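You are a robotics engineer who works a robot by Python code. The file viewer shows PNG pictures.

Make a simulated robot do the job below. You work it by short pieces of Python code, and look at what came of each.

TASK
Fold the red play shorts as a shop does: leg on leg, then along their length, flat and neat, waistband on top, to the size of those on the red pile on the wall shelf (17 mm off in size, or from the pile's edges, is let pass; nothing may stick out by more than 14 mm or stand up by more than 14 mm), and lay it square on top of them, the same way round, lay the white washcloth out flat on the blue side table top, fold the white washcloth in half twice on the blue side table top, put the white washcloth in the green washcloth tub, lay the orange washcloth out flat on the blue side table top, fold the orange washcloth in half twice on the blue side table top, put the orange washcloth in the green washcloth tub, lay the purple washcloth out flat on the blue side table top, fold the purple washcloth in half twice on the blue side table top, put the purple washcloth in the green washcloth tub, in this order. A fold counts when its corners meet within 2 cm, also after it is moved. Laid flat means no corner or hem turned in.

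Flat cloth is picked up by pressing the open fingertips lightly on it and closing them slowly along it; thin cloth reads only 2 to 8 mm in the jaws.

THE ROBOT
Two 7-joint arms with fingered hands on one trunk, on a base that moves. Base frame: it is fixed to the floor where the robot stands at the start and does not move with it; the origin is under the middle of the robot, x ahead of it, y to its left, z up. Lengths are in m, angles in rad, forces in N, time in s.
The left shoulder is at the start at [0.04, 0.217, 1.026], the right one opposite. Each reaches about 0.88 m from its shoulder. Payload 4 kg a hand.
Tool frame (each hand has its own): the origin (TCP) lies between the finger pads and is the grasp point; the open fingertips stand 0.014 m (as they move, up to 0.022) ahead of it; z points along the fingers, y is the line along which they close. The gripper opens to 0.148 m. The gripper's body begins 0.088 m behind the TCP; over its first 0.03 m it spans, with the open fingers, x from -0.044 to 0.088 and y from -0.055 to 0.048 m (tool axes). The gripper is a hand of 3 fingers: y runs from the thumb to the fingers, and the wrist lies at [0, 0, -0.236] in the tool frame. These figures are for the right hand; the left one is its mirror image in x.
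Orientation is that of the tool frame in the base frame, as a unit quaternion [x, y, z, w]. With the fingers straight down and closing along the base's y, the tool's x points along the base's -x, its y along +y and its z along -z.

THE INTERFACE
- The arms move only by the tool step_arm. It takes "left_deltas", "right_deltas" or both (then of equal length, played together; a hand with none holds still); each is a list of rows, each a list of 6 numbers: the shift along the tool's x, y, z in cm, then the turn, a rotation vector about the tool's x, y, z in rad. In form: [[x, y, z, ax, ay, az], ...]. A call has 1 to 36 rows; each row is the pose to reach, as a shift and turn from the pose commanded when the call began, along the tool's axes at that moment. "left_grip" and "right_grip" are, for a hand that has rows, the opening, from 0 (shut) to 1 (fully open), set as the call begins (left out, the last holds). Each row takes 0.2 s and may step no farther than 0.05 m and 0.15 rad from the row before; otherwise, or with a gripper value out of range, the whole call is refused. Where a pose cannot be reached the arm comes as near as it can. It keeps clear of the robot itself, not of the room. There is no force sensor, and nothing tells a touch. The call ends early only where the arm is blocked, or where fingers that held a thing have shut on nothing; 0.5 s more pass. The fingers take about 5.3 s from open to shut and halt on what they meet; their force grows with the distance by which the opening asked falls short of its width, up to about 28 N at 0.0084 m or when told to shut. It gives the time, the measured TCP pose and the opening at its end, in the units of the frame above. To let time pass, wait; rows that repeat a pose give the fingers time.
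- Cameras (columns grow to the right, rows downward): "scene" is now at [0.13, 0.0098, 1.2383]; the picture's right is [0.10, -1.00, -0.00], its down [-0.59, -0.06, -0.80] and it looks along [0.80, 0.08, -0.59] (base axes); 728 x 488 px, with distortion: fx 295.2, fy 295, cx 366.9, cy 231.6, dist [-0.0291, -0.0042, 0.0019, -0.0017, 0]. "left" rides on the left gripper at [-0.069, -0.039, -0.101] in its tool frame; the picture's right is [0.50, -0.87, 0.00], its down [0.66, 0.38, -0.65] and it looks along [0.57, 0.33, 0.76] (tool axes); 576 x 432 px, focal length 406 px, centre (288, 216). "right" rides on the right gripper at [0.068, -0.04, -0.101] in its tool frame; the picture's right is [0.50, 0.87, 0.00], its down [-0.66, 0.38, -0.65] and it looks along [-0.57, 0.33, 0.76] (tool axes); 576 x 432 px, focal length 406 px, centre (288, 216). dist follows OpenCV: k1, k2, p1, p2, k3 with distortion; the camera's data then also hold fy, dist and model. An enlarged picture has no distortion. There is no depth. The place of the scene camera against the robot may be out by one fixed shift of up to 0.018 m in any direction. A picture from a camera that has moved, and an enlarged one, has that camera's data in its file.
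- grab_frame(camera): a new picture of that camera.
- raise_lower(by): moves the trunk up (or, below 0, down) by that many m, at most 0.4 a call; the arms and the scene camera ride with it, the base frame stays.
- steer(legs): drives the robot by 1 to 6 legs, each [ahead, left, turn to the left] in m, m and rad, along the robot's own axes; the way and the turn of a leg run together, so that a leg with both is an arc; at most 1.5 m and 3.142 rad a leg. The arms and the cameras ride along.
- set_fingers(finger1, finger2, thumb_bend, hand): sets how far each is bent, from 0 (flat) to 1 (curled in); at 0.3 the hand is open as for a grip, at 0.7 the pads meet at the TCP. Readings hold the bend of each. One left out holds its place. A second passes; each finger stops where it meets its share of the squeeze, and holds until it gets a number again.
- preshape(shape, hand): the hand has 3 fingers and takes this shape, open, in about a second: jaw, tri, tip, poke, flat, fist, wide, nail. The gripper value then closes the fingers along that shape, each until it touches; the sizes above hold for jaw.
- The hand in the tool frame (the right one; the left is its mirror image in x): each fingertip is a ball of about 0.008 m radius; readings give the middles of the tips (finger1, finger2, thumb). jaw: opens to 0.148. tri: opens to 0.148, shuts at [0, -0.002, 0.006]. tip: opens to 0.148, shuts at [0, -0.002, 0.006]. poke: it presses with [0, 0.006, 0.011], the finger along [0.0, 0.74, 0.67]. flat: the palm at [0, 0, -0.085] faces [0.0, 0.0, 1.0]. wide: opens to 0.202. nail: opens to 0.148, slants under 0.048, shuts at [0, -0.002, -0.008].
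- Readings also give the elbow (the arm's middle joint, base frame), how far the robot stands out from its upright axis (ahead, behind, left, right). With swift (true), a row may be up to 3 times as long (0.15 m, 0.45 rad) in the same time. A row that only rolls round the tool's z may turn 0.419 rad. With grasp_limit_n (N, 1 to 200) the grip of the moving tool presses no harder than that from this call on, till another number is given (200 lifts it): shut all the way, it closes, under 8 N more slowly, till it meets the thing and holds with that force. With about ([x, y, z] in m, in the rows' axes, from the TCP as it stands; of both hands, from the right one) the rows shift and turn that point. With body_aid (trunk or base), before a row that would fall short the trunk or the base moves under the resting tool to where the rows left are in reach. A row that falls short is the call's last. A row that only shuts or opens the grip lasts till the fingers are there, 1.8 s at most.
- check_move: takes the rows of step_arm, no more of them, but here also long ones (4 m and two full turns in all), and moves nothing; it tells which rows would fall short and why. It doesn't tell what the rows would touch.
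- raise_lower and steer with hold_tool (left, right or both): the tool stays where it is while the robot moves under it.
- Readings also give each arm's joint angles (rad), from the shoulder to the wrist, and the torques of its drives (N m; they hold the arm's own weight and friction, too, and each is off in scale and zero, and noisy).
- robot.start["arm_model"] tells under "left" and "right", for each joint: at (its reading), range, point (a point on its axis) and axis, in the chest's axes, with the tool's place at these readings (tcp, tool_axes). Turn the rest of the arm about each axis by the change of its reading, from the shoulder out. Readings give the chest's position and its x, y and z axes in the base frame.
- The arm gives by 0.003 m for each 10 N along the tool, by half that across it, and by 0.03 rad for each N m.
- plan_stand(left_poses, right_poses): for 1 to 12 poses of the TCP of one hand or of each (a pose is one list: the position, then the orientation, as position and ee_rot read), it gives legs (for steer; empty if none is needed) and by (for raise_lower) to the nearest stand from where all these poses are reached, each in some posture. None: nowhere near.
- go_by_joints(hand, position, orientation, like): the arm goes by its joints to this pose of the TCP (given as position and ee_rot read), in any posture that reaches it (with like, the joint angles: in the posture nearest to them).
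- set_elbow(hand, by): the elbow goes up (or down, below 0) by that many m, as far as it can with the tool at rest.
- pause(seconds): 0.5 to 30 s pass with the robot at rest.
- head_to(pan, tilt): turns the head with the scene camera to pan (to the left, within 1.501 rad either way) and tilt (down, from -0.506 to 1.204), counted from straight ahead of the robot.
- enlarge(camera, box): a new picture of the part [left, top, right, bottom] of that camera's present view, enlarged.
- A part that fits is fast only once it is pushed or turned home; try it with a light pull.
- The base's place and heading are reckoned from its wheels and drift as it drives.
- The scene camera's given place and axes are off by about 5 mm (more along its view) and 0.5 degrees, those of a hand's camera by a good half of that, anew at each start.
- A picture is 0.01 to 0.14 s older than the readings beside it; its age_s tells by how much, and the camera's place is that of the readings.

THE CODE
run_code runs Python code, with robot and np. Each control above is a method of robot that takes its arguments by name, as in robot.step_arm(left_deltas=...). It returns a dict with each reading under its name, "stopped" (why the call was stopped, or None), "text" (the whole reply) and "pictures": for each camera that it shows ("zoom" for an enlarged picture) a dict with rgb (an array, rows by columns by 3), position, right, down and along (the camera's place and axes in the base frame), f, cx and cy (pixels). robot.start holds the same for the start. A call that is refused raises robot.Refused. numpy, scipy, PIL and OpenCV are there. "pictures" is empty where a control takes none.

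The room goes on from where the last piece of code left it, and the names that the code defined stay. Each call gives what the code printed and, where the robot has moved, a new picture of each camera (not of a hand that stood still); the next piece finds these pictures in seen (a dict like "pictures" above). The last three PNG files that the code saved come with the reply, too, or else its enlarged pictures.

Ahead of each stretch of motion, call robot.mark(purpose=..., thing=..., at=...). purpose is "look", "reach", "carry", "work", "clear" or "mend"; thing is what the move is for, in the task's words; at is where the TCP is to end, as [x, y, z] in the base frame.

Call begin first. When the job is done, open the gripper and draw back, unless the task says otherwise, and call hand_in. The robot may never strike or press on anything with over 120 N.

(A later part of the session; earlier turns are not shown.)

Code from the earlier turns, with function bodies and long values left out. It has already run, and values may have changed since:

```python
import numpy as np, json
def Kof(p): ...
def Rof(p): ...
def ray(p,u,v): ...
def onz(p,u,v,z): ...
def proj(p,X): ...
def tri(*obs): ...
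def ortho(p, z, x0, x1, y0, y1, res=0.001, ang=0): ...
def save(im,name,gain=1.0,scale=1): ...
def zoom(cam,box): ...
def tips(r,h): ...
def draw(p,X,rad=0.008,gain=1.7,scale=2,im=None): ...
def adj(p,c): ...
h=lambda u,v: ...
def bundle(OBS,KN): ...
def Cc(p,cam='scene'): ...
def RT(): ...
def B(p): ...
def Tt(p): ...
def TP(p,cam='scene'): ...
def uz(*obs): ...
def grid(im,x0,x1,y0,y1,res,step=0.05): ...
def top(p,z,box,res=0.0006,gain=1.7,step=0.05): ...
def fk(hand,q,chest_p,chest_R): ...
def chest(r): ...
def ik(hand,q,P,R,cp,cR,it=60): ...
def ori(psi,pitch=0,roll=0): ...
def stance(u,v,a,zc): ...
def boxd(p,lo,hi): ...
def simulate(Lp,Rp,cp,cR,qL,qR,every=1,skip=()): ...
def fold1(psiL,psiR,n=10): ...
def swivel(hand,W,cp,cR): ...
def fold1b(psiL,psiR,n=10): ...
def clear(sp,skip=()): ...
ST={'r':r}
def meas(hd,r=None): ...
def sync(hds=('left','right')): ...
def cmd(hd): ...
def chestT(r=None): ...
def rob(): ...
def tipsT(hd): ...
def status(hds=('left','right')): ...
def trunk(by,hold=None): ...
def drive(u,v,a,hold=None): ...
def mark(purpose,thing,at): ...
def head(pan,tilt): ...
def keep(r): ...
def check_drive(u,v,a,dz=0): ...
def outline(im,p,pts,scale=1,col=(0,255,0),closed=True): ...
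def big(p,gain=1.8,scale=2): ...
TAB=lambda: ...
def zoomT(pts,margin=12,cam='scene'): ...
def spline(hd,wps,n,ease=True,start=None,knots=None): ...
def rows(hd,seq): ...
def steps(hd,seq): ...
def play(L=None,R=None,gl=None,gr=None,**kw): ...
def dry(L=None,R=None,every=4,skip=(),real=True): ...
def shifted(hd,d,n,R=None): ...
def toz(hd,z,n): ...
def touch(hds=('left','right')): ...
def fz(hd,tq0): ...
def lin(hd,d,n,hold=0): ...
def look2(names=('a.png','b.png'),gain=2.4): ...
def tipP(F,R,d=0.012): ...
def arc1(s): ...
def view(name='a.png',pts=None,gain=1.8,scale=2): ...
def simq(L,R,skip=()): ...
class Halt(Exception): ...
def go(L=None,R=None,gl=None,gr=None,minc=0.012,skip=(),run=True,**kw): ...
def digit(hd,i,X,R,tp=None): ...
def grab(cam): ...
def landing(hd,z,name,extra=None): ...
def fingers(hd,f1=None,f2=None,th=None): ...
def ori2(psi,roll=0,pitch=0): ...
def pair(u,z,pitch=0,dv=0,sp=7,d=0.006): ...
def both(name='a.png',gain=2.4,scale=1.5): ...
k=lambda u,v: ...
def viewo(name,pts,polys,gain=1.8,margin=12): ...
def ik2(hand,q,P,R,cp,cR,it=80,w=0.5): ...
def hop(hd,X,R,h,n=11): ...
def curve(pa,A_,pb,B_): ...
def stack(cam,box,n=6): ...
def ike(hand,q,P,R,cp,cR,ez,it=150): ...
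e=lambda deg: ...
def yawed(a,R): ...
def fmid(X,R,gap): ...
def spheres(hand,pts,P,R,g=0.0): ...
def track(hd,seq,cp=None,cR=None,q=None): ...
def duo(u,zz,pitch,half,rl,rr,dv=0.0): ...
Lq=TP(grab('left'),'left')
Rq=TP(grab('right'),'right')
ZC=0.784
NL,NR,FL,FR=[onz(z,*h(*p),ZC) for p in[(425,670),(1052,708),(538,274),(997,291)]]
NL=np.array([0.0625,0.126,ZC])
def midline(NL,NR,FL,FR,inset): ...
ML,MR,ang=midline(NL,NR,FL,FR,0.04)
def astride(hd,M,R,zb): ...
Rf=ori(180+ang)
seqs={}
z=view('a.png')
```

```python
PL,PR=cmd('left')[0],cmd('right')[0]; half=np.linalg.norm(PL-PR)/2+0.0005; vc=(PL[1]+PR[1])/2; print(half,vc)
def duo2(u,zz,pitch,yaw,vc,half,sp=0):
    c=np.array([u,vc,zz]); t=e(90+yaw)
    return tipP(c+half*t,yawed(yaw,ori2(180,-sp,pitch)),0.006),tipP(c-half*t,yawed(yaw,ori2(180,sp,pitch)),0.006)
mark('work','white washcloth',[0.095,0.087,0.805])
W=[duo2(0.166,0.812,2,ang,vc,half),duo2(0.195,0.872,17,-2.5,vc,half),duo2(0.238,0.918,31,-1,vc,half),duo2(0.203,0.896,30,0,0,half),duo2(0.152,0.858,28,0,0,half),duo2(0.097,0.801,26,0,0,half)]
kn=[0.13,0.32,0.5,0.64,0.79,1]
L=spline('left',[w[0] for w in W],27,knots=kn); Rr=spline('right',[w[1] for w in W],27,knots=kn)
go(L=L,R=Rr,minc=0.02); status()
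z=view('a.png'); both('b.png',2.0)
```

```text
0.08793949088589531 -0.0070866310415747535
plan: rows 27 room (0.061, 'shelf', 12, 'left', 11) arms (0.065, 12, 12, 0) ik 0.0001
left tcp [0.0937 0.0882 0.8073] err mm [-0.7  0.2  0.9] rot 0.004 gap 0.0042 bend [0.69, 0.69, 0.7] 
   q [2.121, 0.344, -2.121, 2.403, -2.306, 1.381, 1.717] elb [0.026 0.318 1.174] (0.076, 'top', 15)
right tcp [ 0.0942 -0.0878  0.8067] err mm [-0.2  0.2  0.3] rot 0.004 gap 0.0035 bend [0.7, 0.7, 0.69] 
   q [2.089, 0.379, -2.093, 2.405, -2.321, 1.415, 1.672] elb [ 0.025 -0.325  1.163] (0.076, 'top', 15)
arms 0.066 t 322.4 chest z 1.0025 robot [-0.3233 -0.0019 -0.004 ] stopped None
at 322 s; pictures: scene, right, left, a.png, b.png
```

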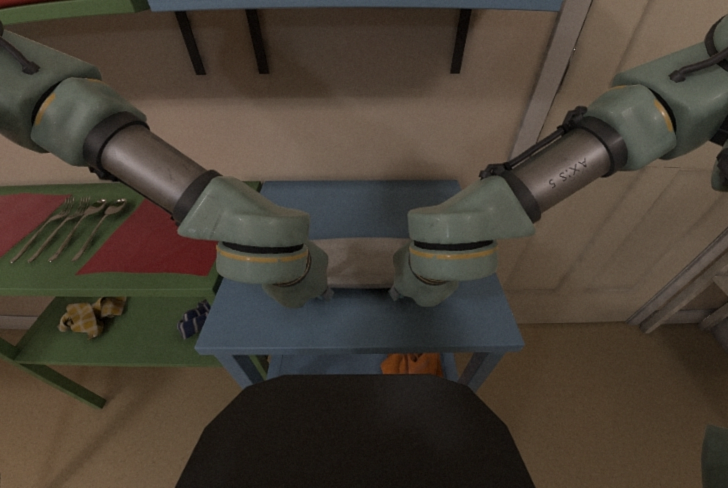

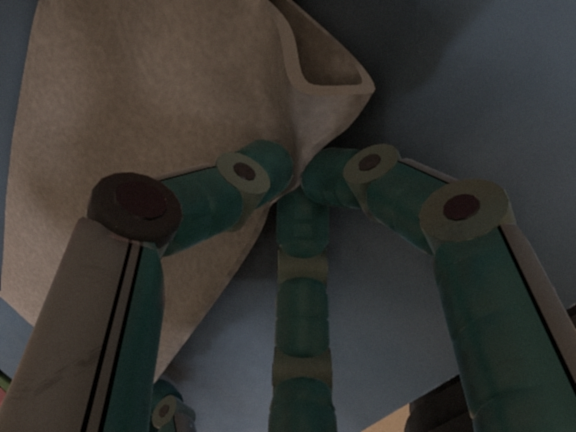

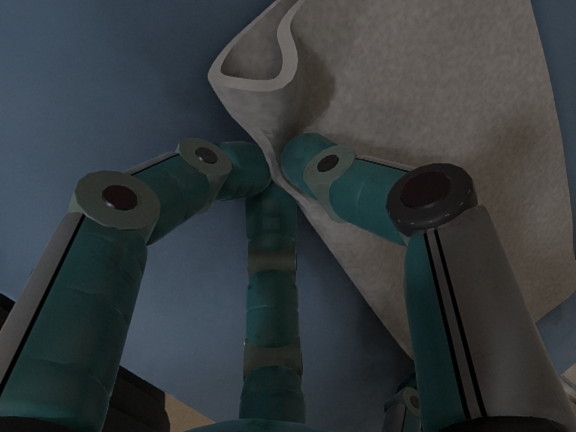

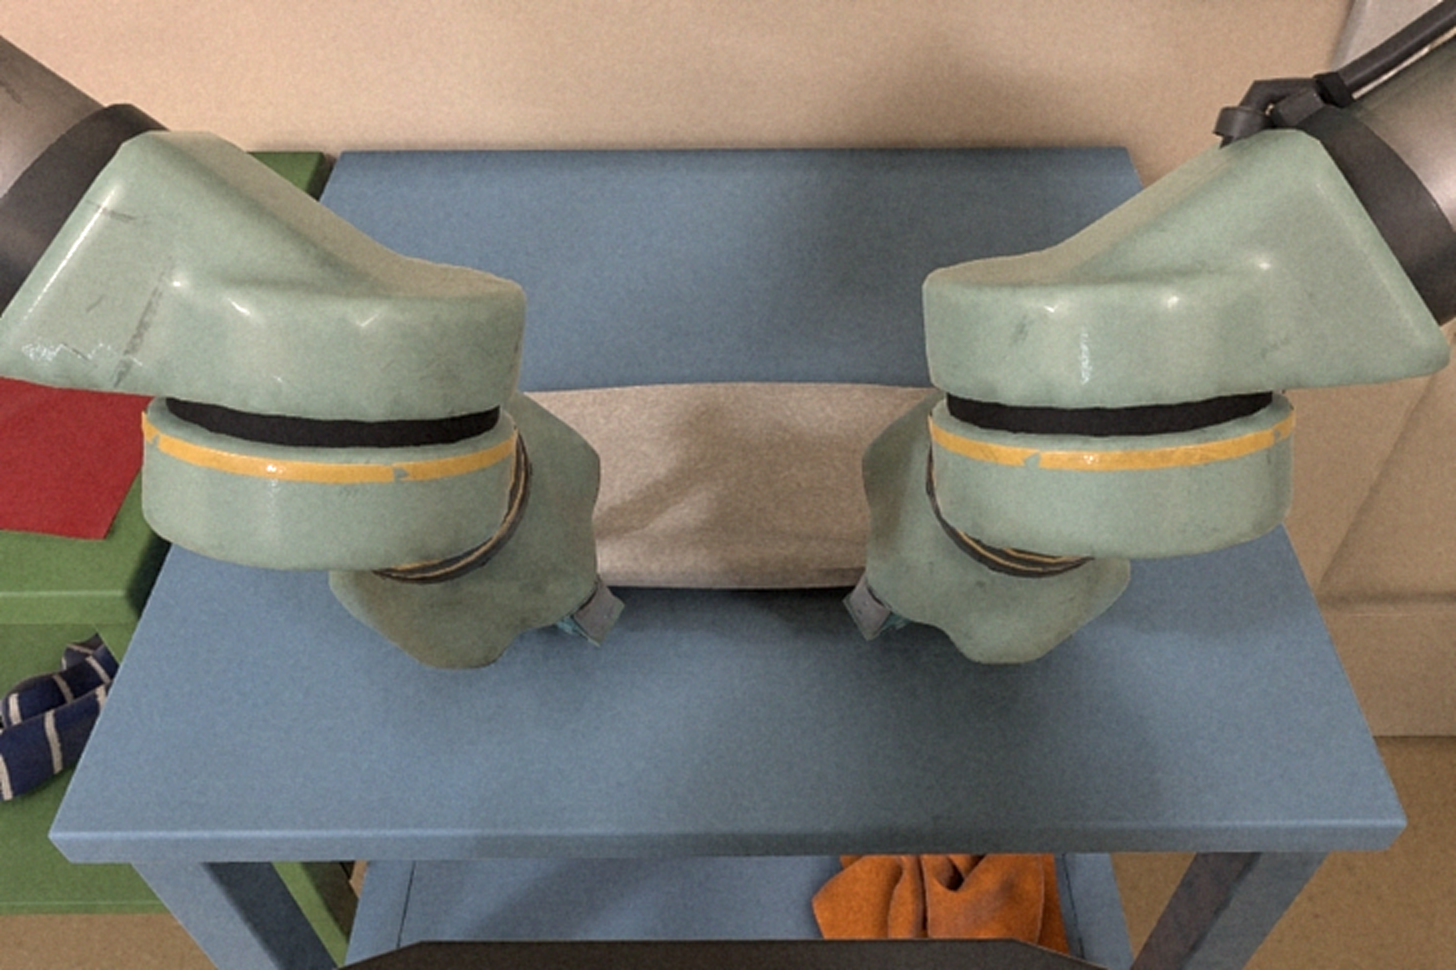

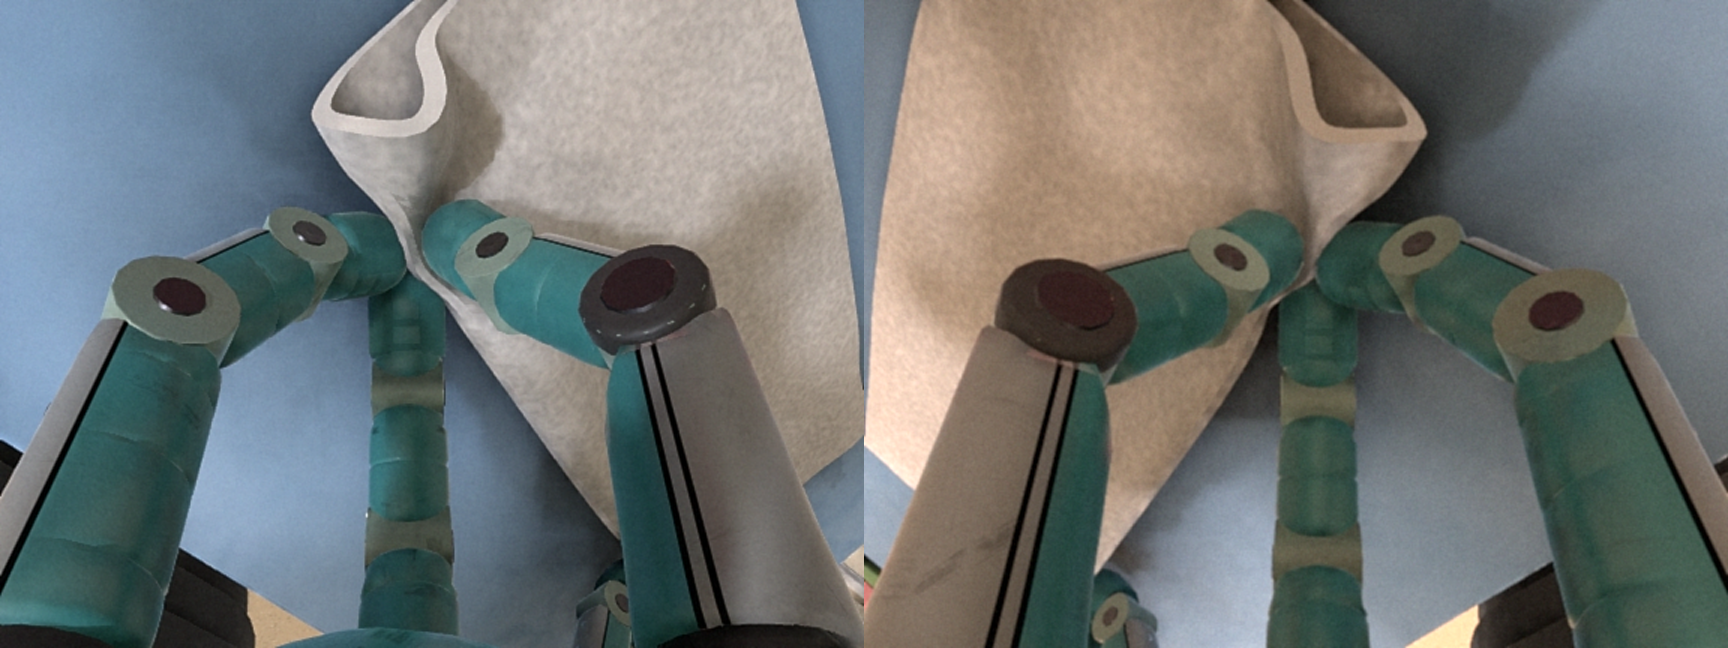

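```python
mark('clear','white washcloth',[0.10,-0.12,0.88])
W=[duo2(0.080,0.804,19,0,0,half+0.002),duo2(0.080,0.83,15,0,0,half+0.008)]
L=spline('left',[w[0] for w in W]+[([0.125,0.20,0.89],ori2(185,-14,8))],16,knots=[0.33,0.52,1])
Rr=spline('right',[w[1] for w in W]+[([0.115,-0.17,0.88],ori2(215,10,5))],16,knots=[0.33,0.52,1])
go(L=L,R=Rr,gl=0.035,gr=0.035); status()
z=view('a.png',[[0.03,0.17,0.78],[0.28,0.17,0.78],[0.28,-0.17,0.78],[0.03,-0.17,0.78]]); both('b.png',2.0)
```

```text
plan: rows 16 room (0.076, 'top', 15, 'left', 0) arms (0.066, 12, 12, 0) ik 0.0001
left tcp [0.1246 0.2002 0.8906] err mm [-0.4  0.2  0.6] rot 0.006 gap 0.0337 bend [0.6, 0.6, 0.61] 
   q [2.232, 0.881, -2.063, 2.063, -1.576, 1.346, 0.745] elb [-0.074  0.485  1.149] (0.098, 'shelf', 12)
right tcp [ 0.1142 -0.1699  0.8805] err mm [-0.8  0.1  0.5] rot 0.006 gap 0.0354 bend [0.61, 0.61, 0.61] 
   q [2.203, 0.773, -2.046, 2.065, -1.581, 1.375, 0.134] elb [-0.052 -0.45   1.159] (0.099, 'shelf', 12)
arms 0.317 t 326.1 chest z 1.0038 robot [-0.3233 -0.0019 -0.004 ] stopped None
at 326 s; pictures: scene, right, left, a.png, b.png
```

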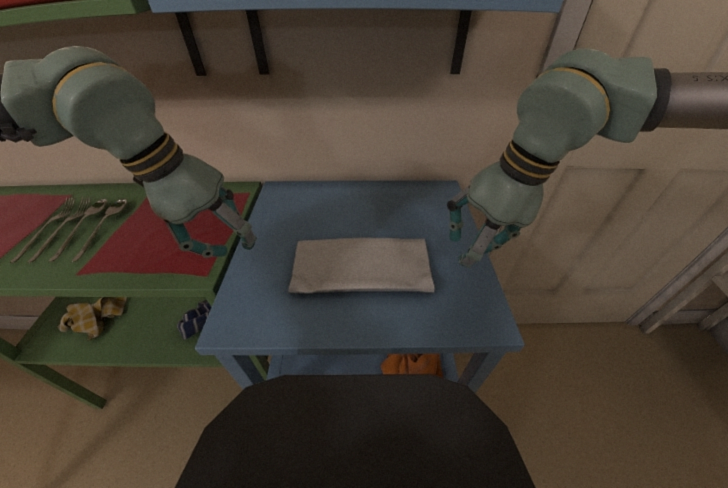

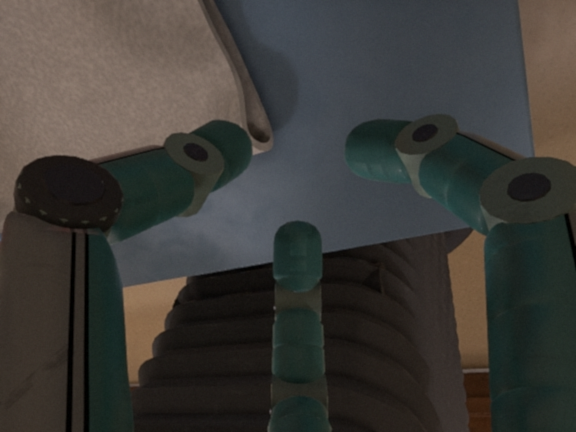

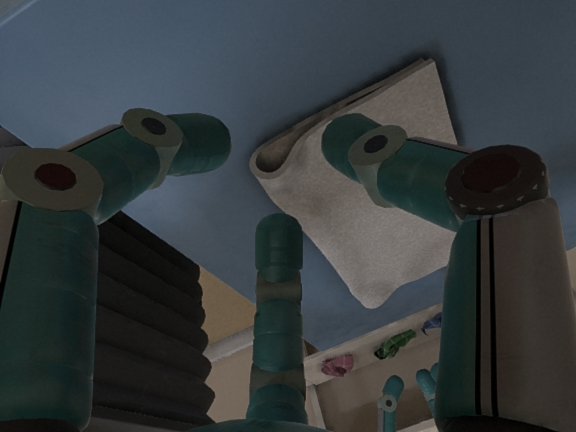

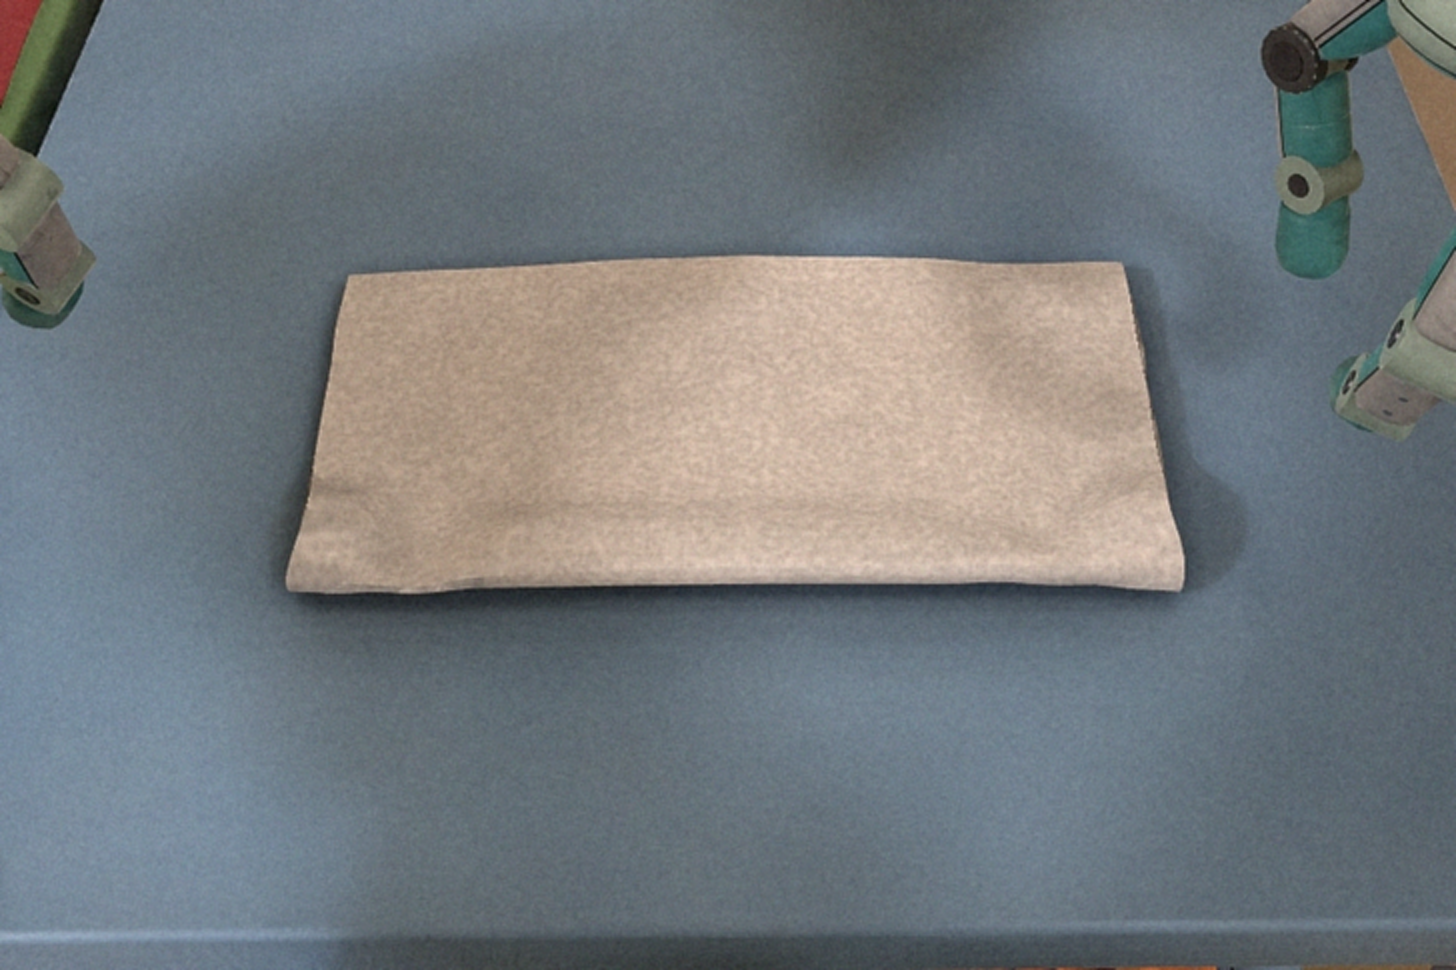

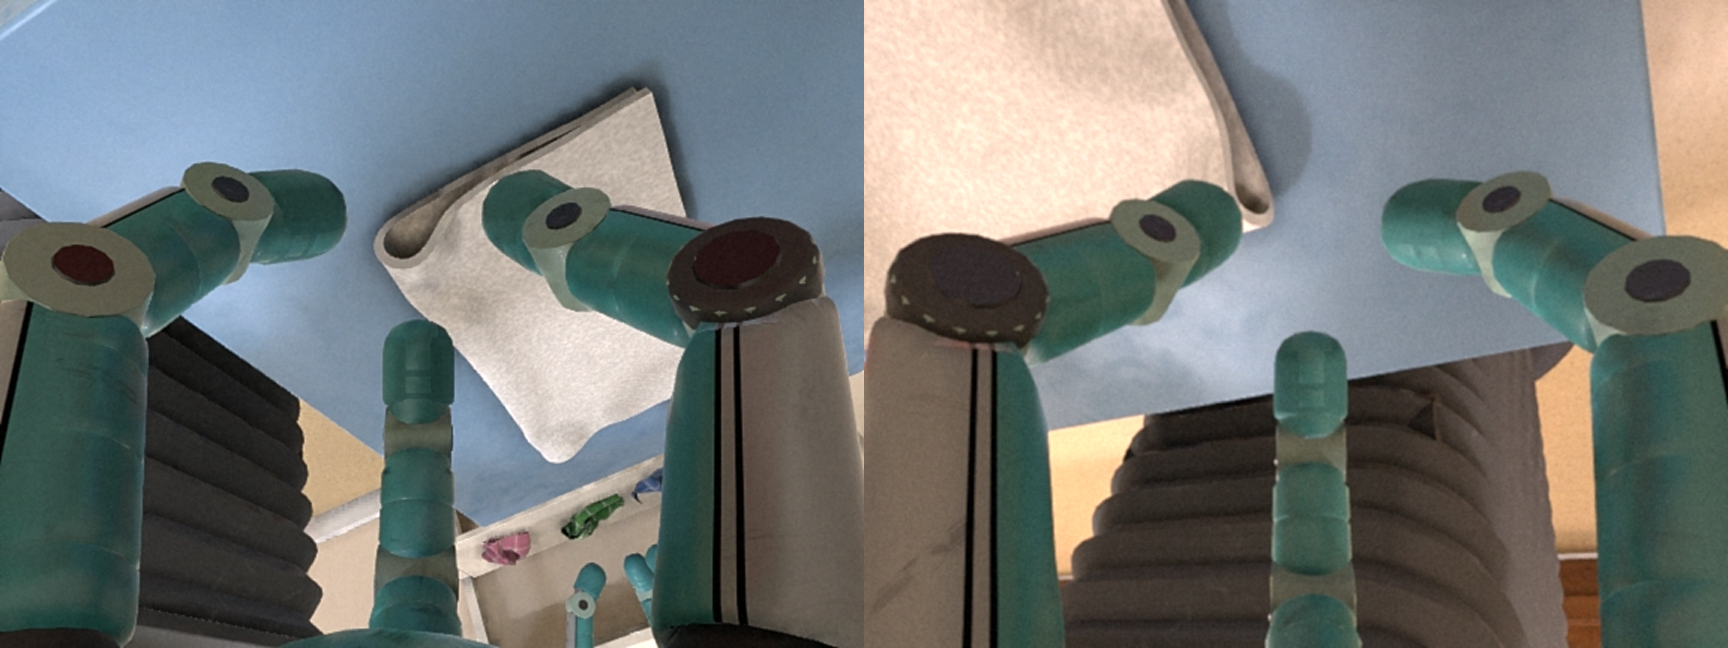

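```python
Lq=TP(grab('left'),'left'); Rq=TP(grab('right'),'right')
print('FL top',tri((z,*h(349,275)),(Lq,*k(652,94))),'FL bottom',onz(Lq,*k(633,88),0.7815))
print('loop L',tri((z,*h(287,582)),(Lq,*k(384,252))),'loop R',tri((z,*h(1184,578)),(Rq,*k(1268-864,222))))
FLt,FRt=onz(z,*h(349,275),0.788),onz(z,*h(1122,263),0.788); print(FLt,FRt,onz(z,*h(735,256),0.788),onz(z,*h(735,585),0.787))
print([np.round(onz(z,*h(*p),0.788),4) for p in[(322,410),(1150,410)]])
zl=TP(zoom('left',[230,30,490,225]),'left'); save(big(zl,2.2,2),'b.png')
```

```text
FL top (array([0.2176, 0.1286, 0.7887]), [0.0003, 0.0003]) FL bottom [0.2136 0.1293 0.7815]
loop L (array([0.0953, 0.1248, 0.7916]), [0.0021, 0.0021]) loop R (array([ 0.0917, -0.1256,  0.7929]), [0.0003, 0.0003])
[0.2179 0.1288 0.788 ] [ 0.2212 -0.1286  0.788 ] [0.2257 0.0007 0.788 ] [0.0944 0.0001 0.787 ]
[array([0.1594, 0.1278, 0.788 ]), array([ 0.1571, -0.1276,  0.788 ])]
at 326 s; pictures: b.png
```

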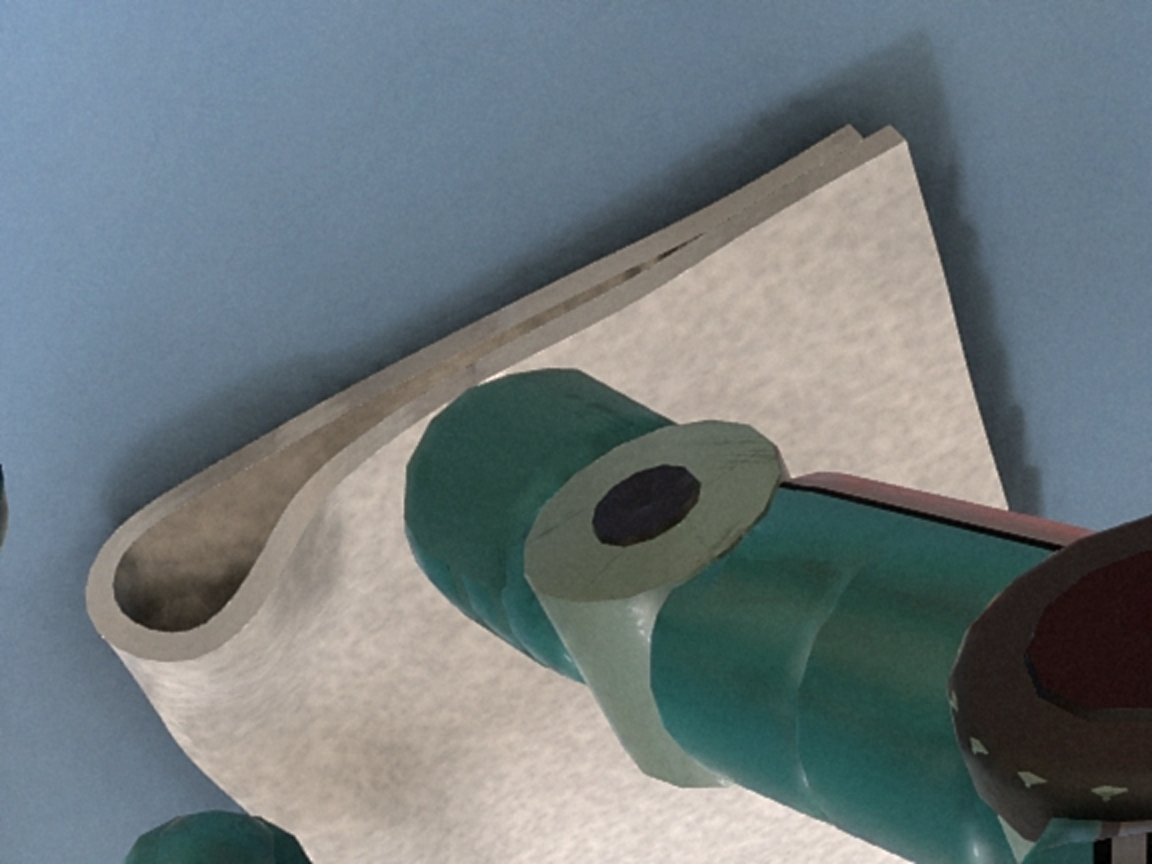

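```python
zs=stack('scene',[380,226,480,293],8); save(big(zs,2.2,2),'a.png')
```

```text
at 326 s; pictures: a.png
```

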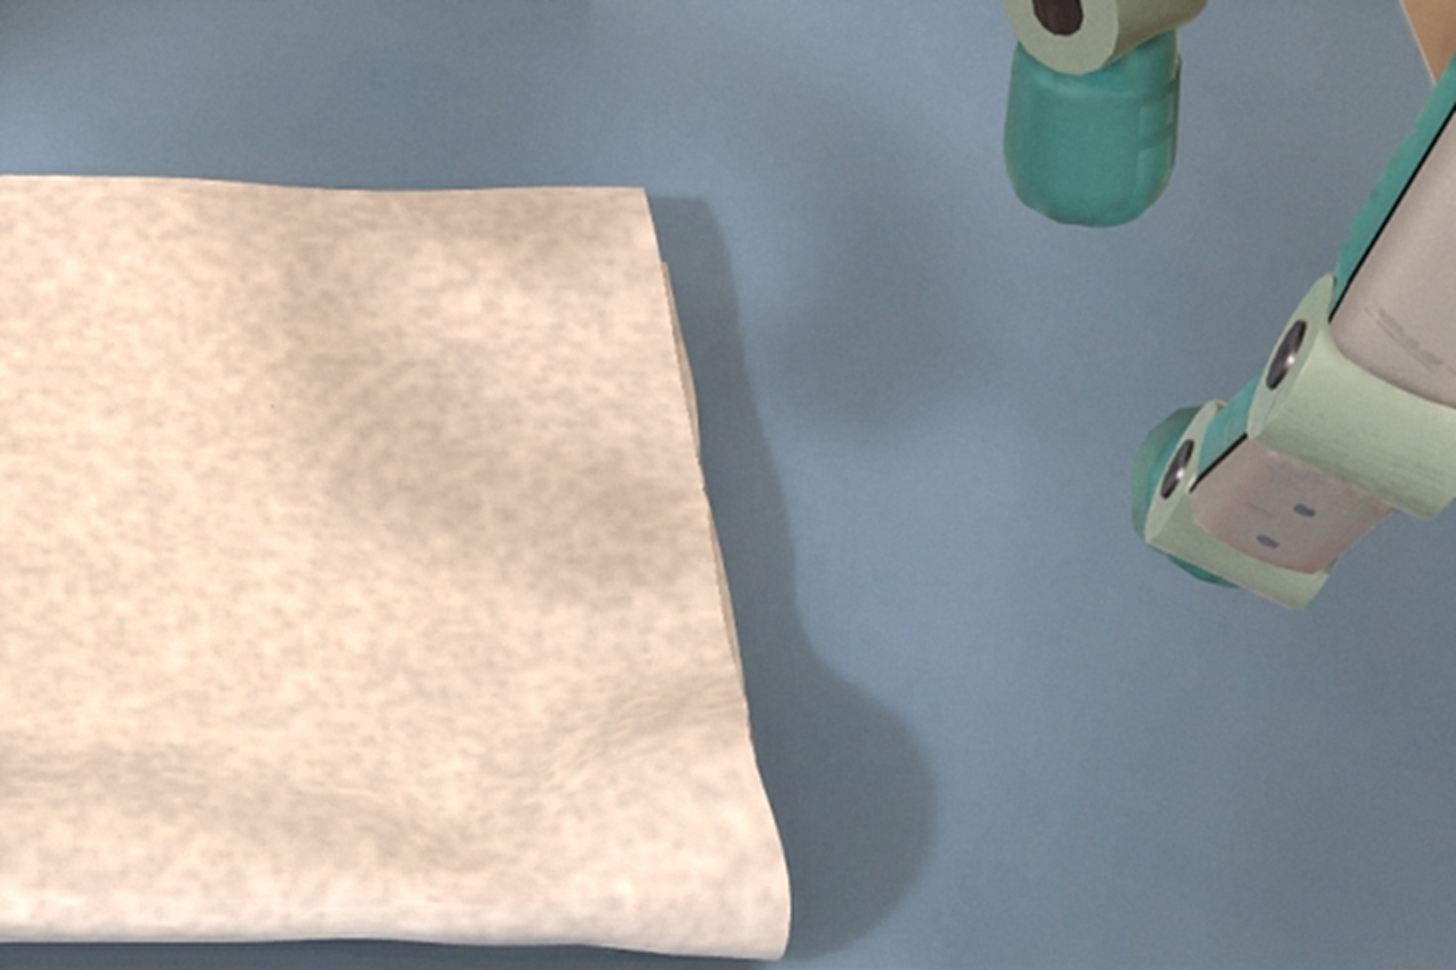

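```python
for zt,zb in((0.7885,0.7845),(0.790,0.785)):
    a=onz(zs,*h(645,188),zt); b=onz(zs,*h(667,263),zb); print(a,b,np.linalg.norm(a-b))
```

```text
[ 0.2207 -0.1288  0.7885] [ 0.2098 -0.1308  0.7845] 0.011827305957882032
[ 0.2192 -0.1284  0.79  ] [ 0.2093 -0.1307  0.785 ] 0.011353423820965634
at 326 s; pictures: none, as the robot has not moved
```

```python
M2=np.array([0.154,0.004]); R2=ori(270)
mark('reach','white washcloth',[M2[0],M2[1]-0.026,0.798])
fingers('right',0.685,0.685,0.44); print(ST['r']['right_fingertips'])
Rr=spline('right',[astride('right',M2,R2,0.825),astride('right',M2,R2,0.7922)],14,knots=[0.68,1])
go(R=Rr); touch(['right']); status(['right'])
z=view('a.png',[[0.03,0.17,0.78],[0.28,0.17,0.78],[0.28,-0.17,0.78],[0.03,-0.17,0.78]]); both('b.png',2.0)
```

```text
[[0.0108, 0.0064, 0.0061], [-0.0103, 0.0057, 0.0056], [0.0001, -0.0563, 0.0056]]
plan: rows 14 room (0.064, 'shelf', 12, 'right', 5) arms (0.15, 15, 12, 12) ik 0.0001
  right zc 0.7982 err [-0.2  0.8  2.2] rot [0.006 0.001 0.001] tips z [0.7934 0.7948 0.7951] gap 0.048 tq [19.95, 1.07, 6.6, -2.61, 0.1]
right tcp [ 0.1536 -0.0204  0.8004] err mm [-0.2  0.8  2.2] rot 0.006 gap 0.048 bend [0.68, 0.68, 0.45] 
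   q [1.979, 0.216, -2.039, 1.696, -1.585, 1.384, -0.661] elb [ 0.053 -0.265  1.135] (0.08, 'top', 15)
t 330.1 chest z 1.0027 robot [-0.3233 -0.0019 -0.004 ] stopped None
at 330 s; pictures: scene, right, a.png, b.png
```

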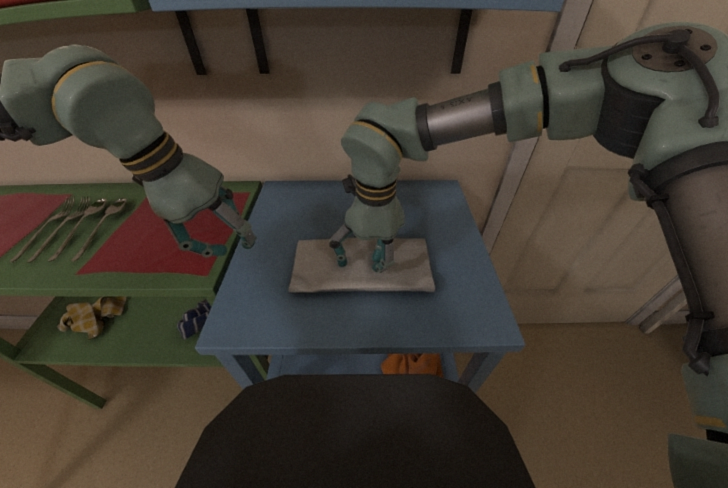

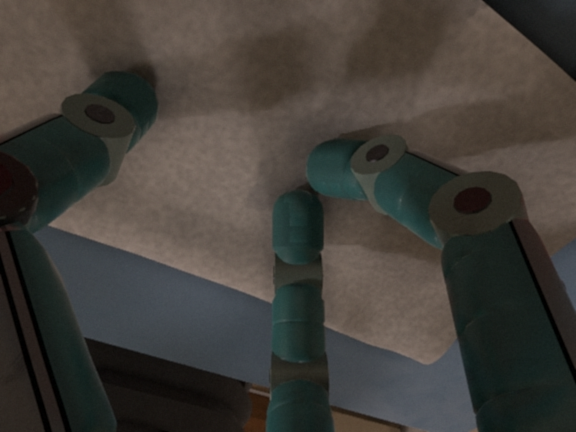

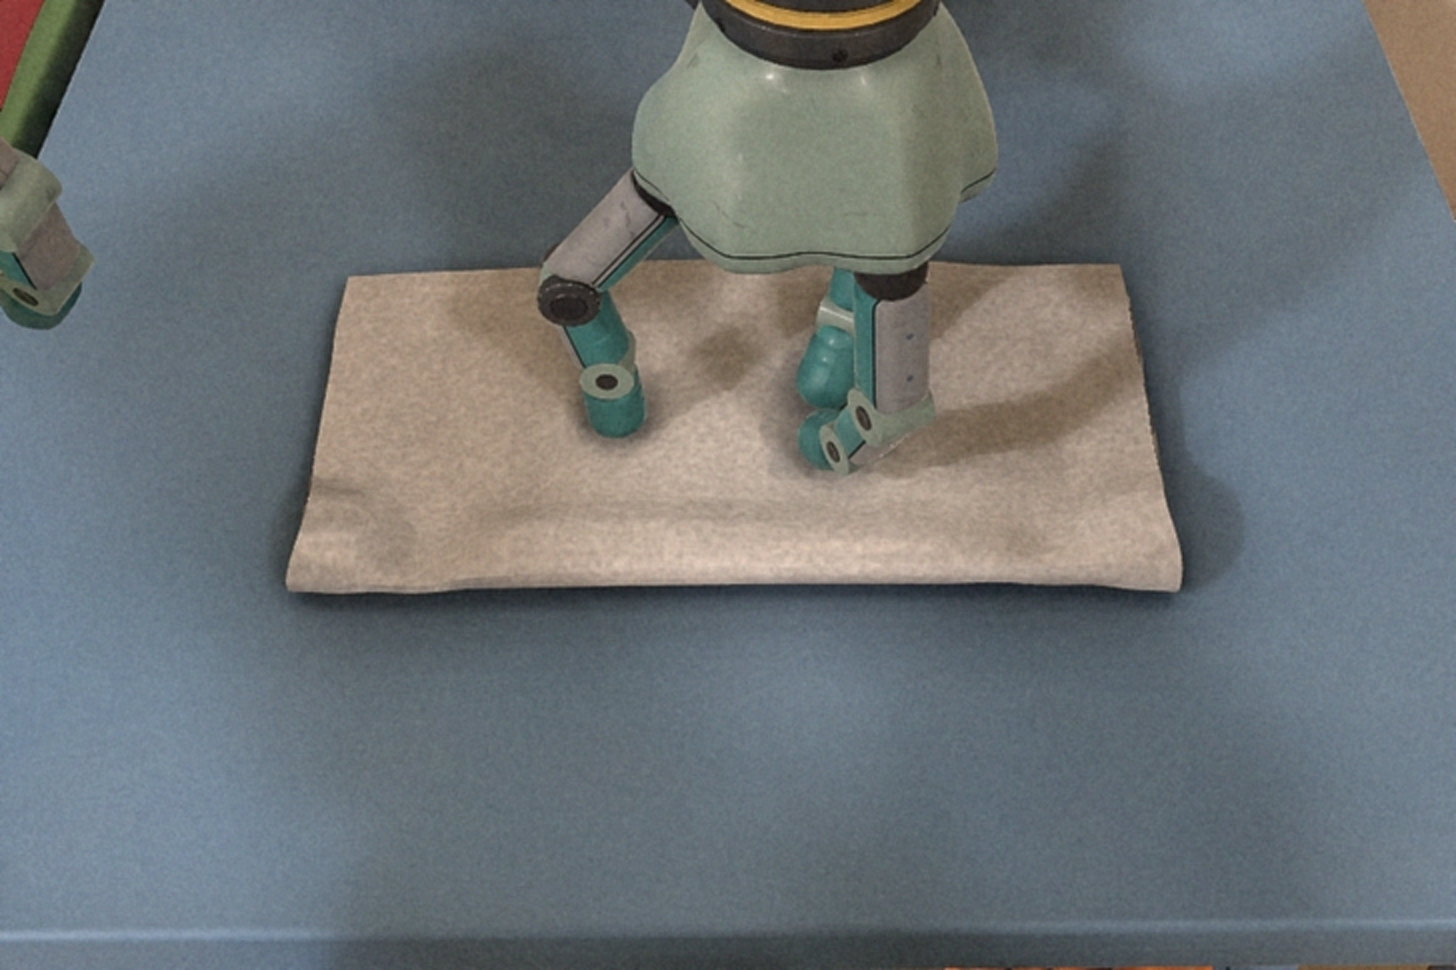

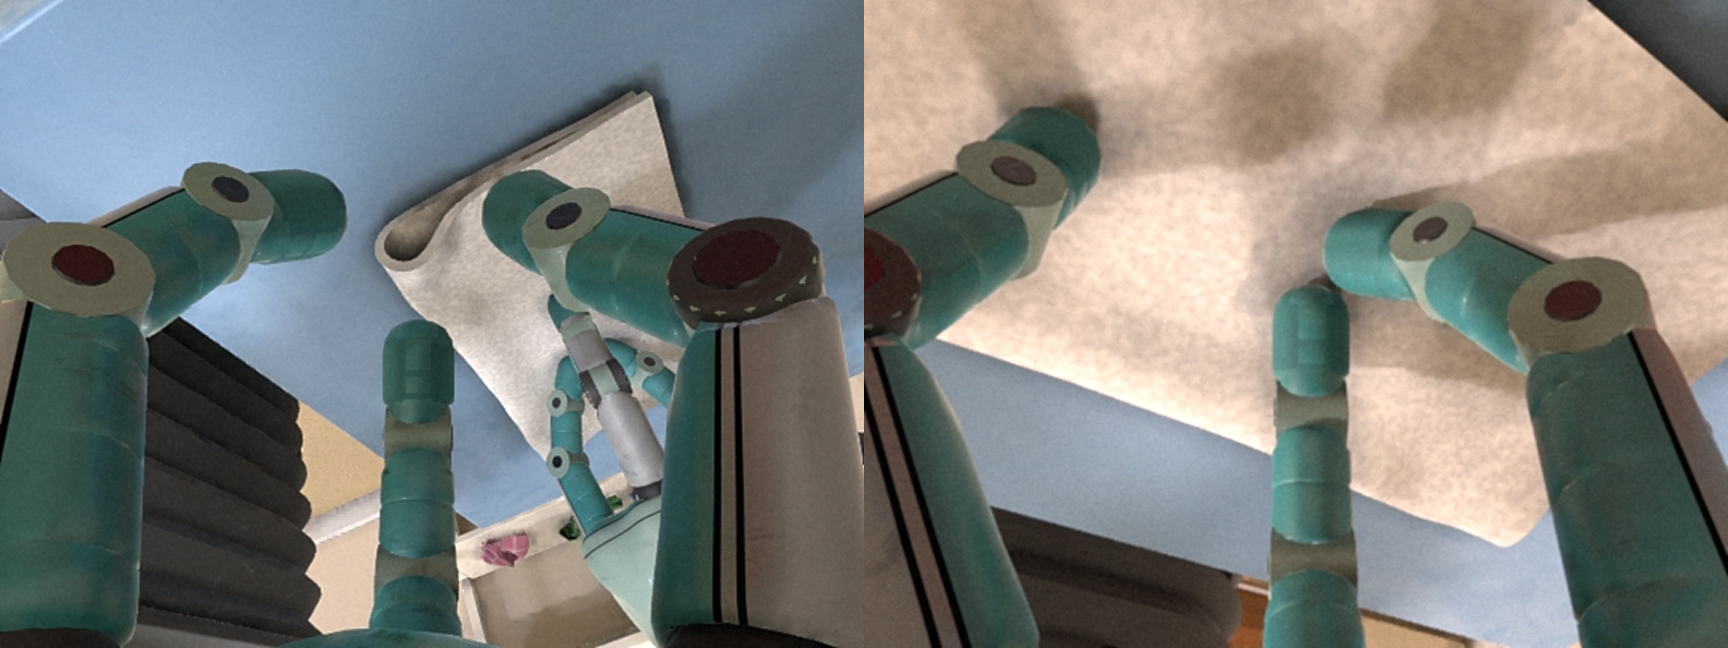

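```python
mark('work','white washcloth',meas('right')[0])
fingers('right',None,None,0.58); fingers('right',0.71,0.71,0.73); touch(['right']); print(ST['r']['right_bend'])
z=view('a.png',[[0.03,0.17,0.78],[0.28,0.17,0.78],[0.28,-0.17,0.78],[0.03,-0.17,0.78]]); both('b.png',2.0)
```

```text
right zc 0.7982 err [-0.1  1.8  2.7] rot [0.008 0.001 0.003] tips z [0.7949 0.7953 0.7937] gap 0.0075 tq [19.85, 0.91, 5.79, -2.46, 0.0]
[0.7, 0.69, 0.68]
at 332 s; pictures: scene, right, a.png, b.png
```

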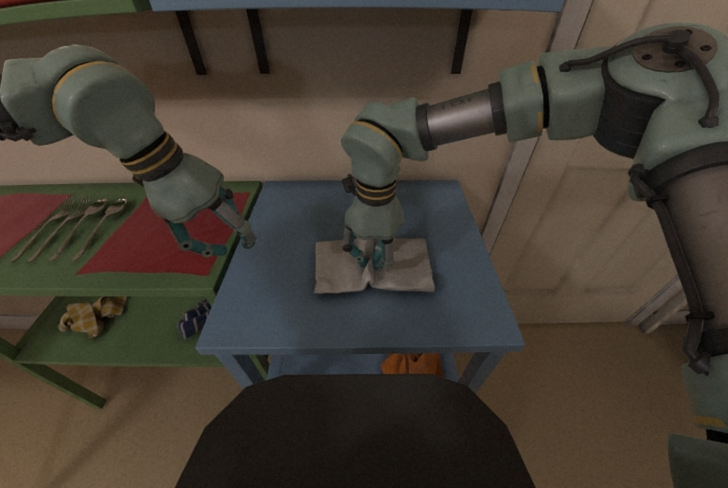

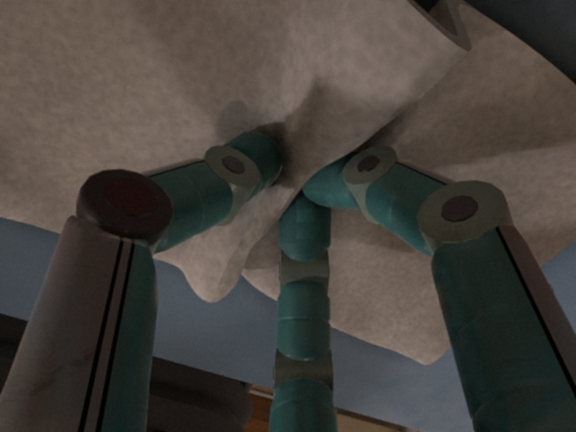

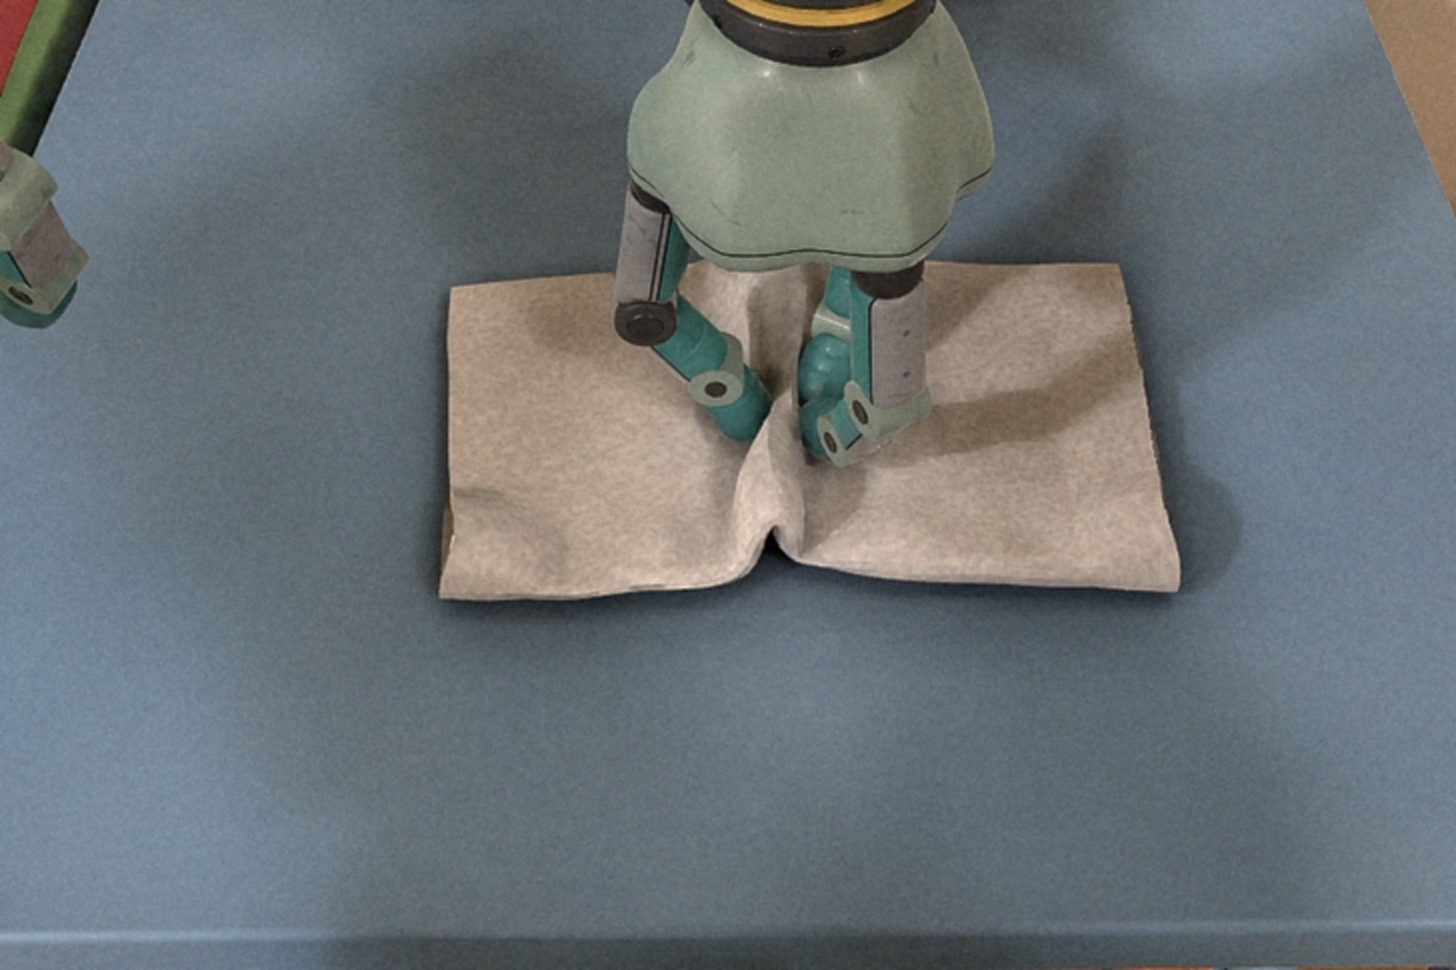

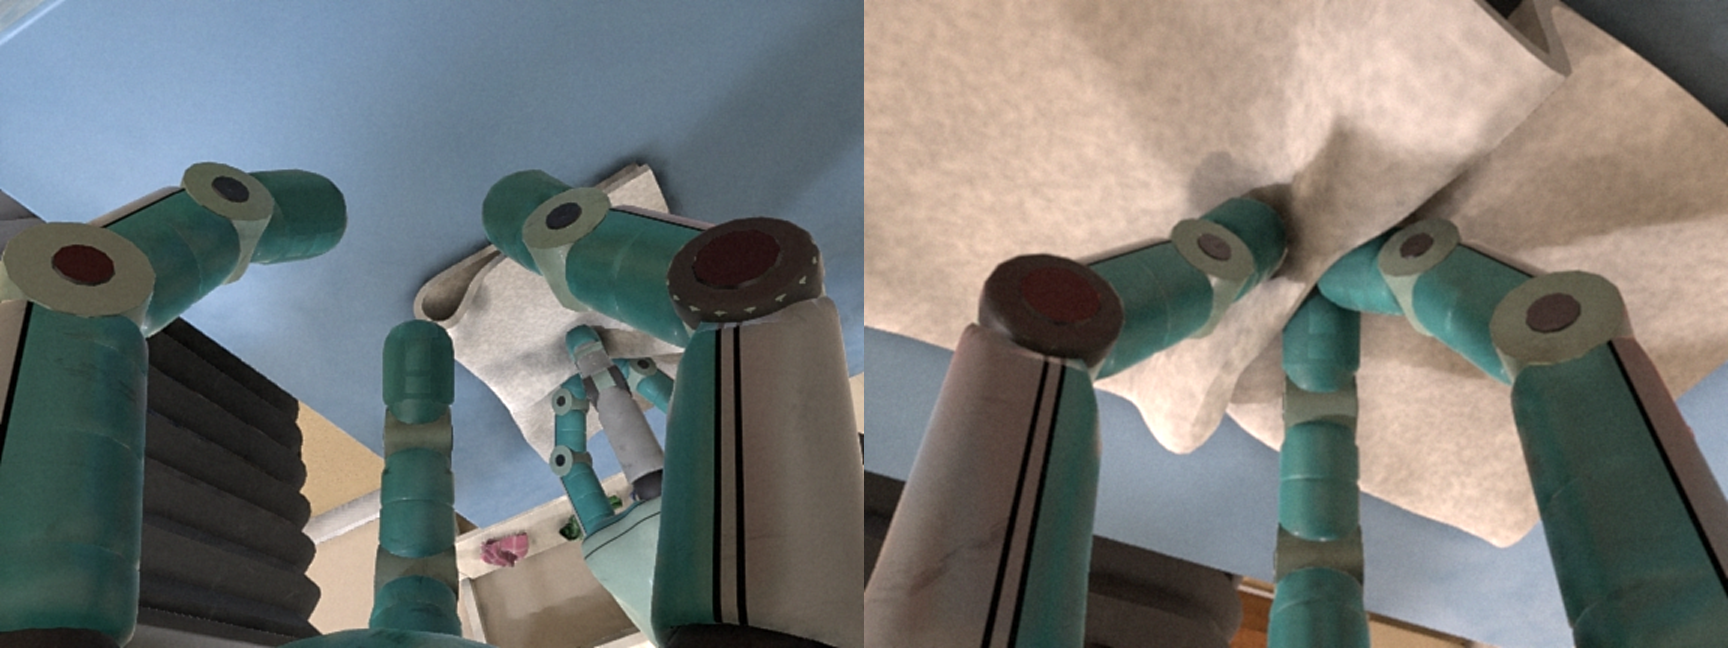

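```python
mark('work','white washcloth',[0.135,0.02,0.928])
Rr=spline('right',[tipP([0.15,-0.016,0.835],ori(270),0.006),tipP([0.135,0.02,0.922],ori2(270,4,0),0.006)],12,knots=[0.38,1])
go(R=Rr,minc=0.02); status(['right'])
z=view('a.png',[[0.03,0.17,0.78],[0.28,0.17,0.93],[0.28,-0.17,0.93],[0.03,-0.17,0.78]]); both('b.png',2.0)
```

```text
plan: rows 12 room (0.041, 'shelf', 12, 'right', 9) arms (0.121, 15, 15, 11) ik 0.0002
right tcp [0.1347 0.0192 0.9287] err mm [-0.3 -0.4  0.7] rot 0.003 gap 0.0066 bend [0.69, 0.68, 0.69] 
   q [2.176, 0.182, -1.909, 1.604, -1.41, 1.56, -0.784] elb [ 0.02  -0.251  1.204] (0.047, 'shelf', 12)
t 335.7 chest z 1.0035 robot [-0.3233 -0.0019 -0.004 ] stopped None
at 336 s; pictures: scene, right, a.png, b.png
```

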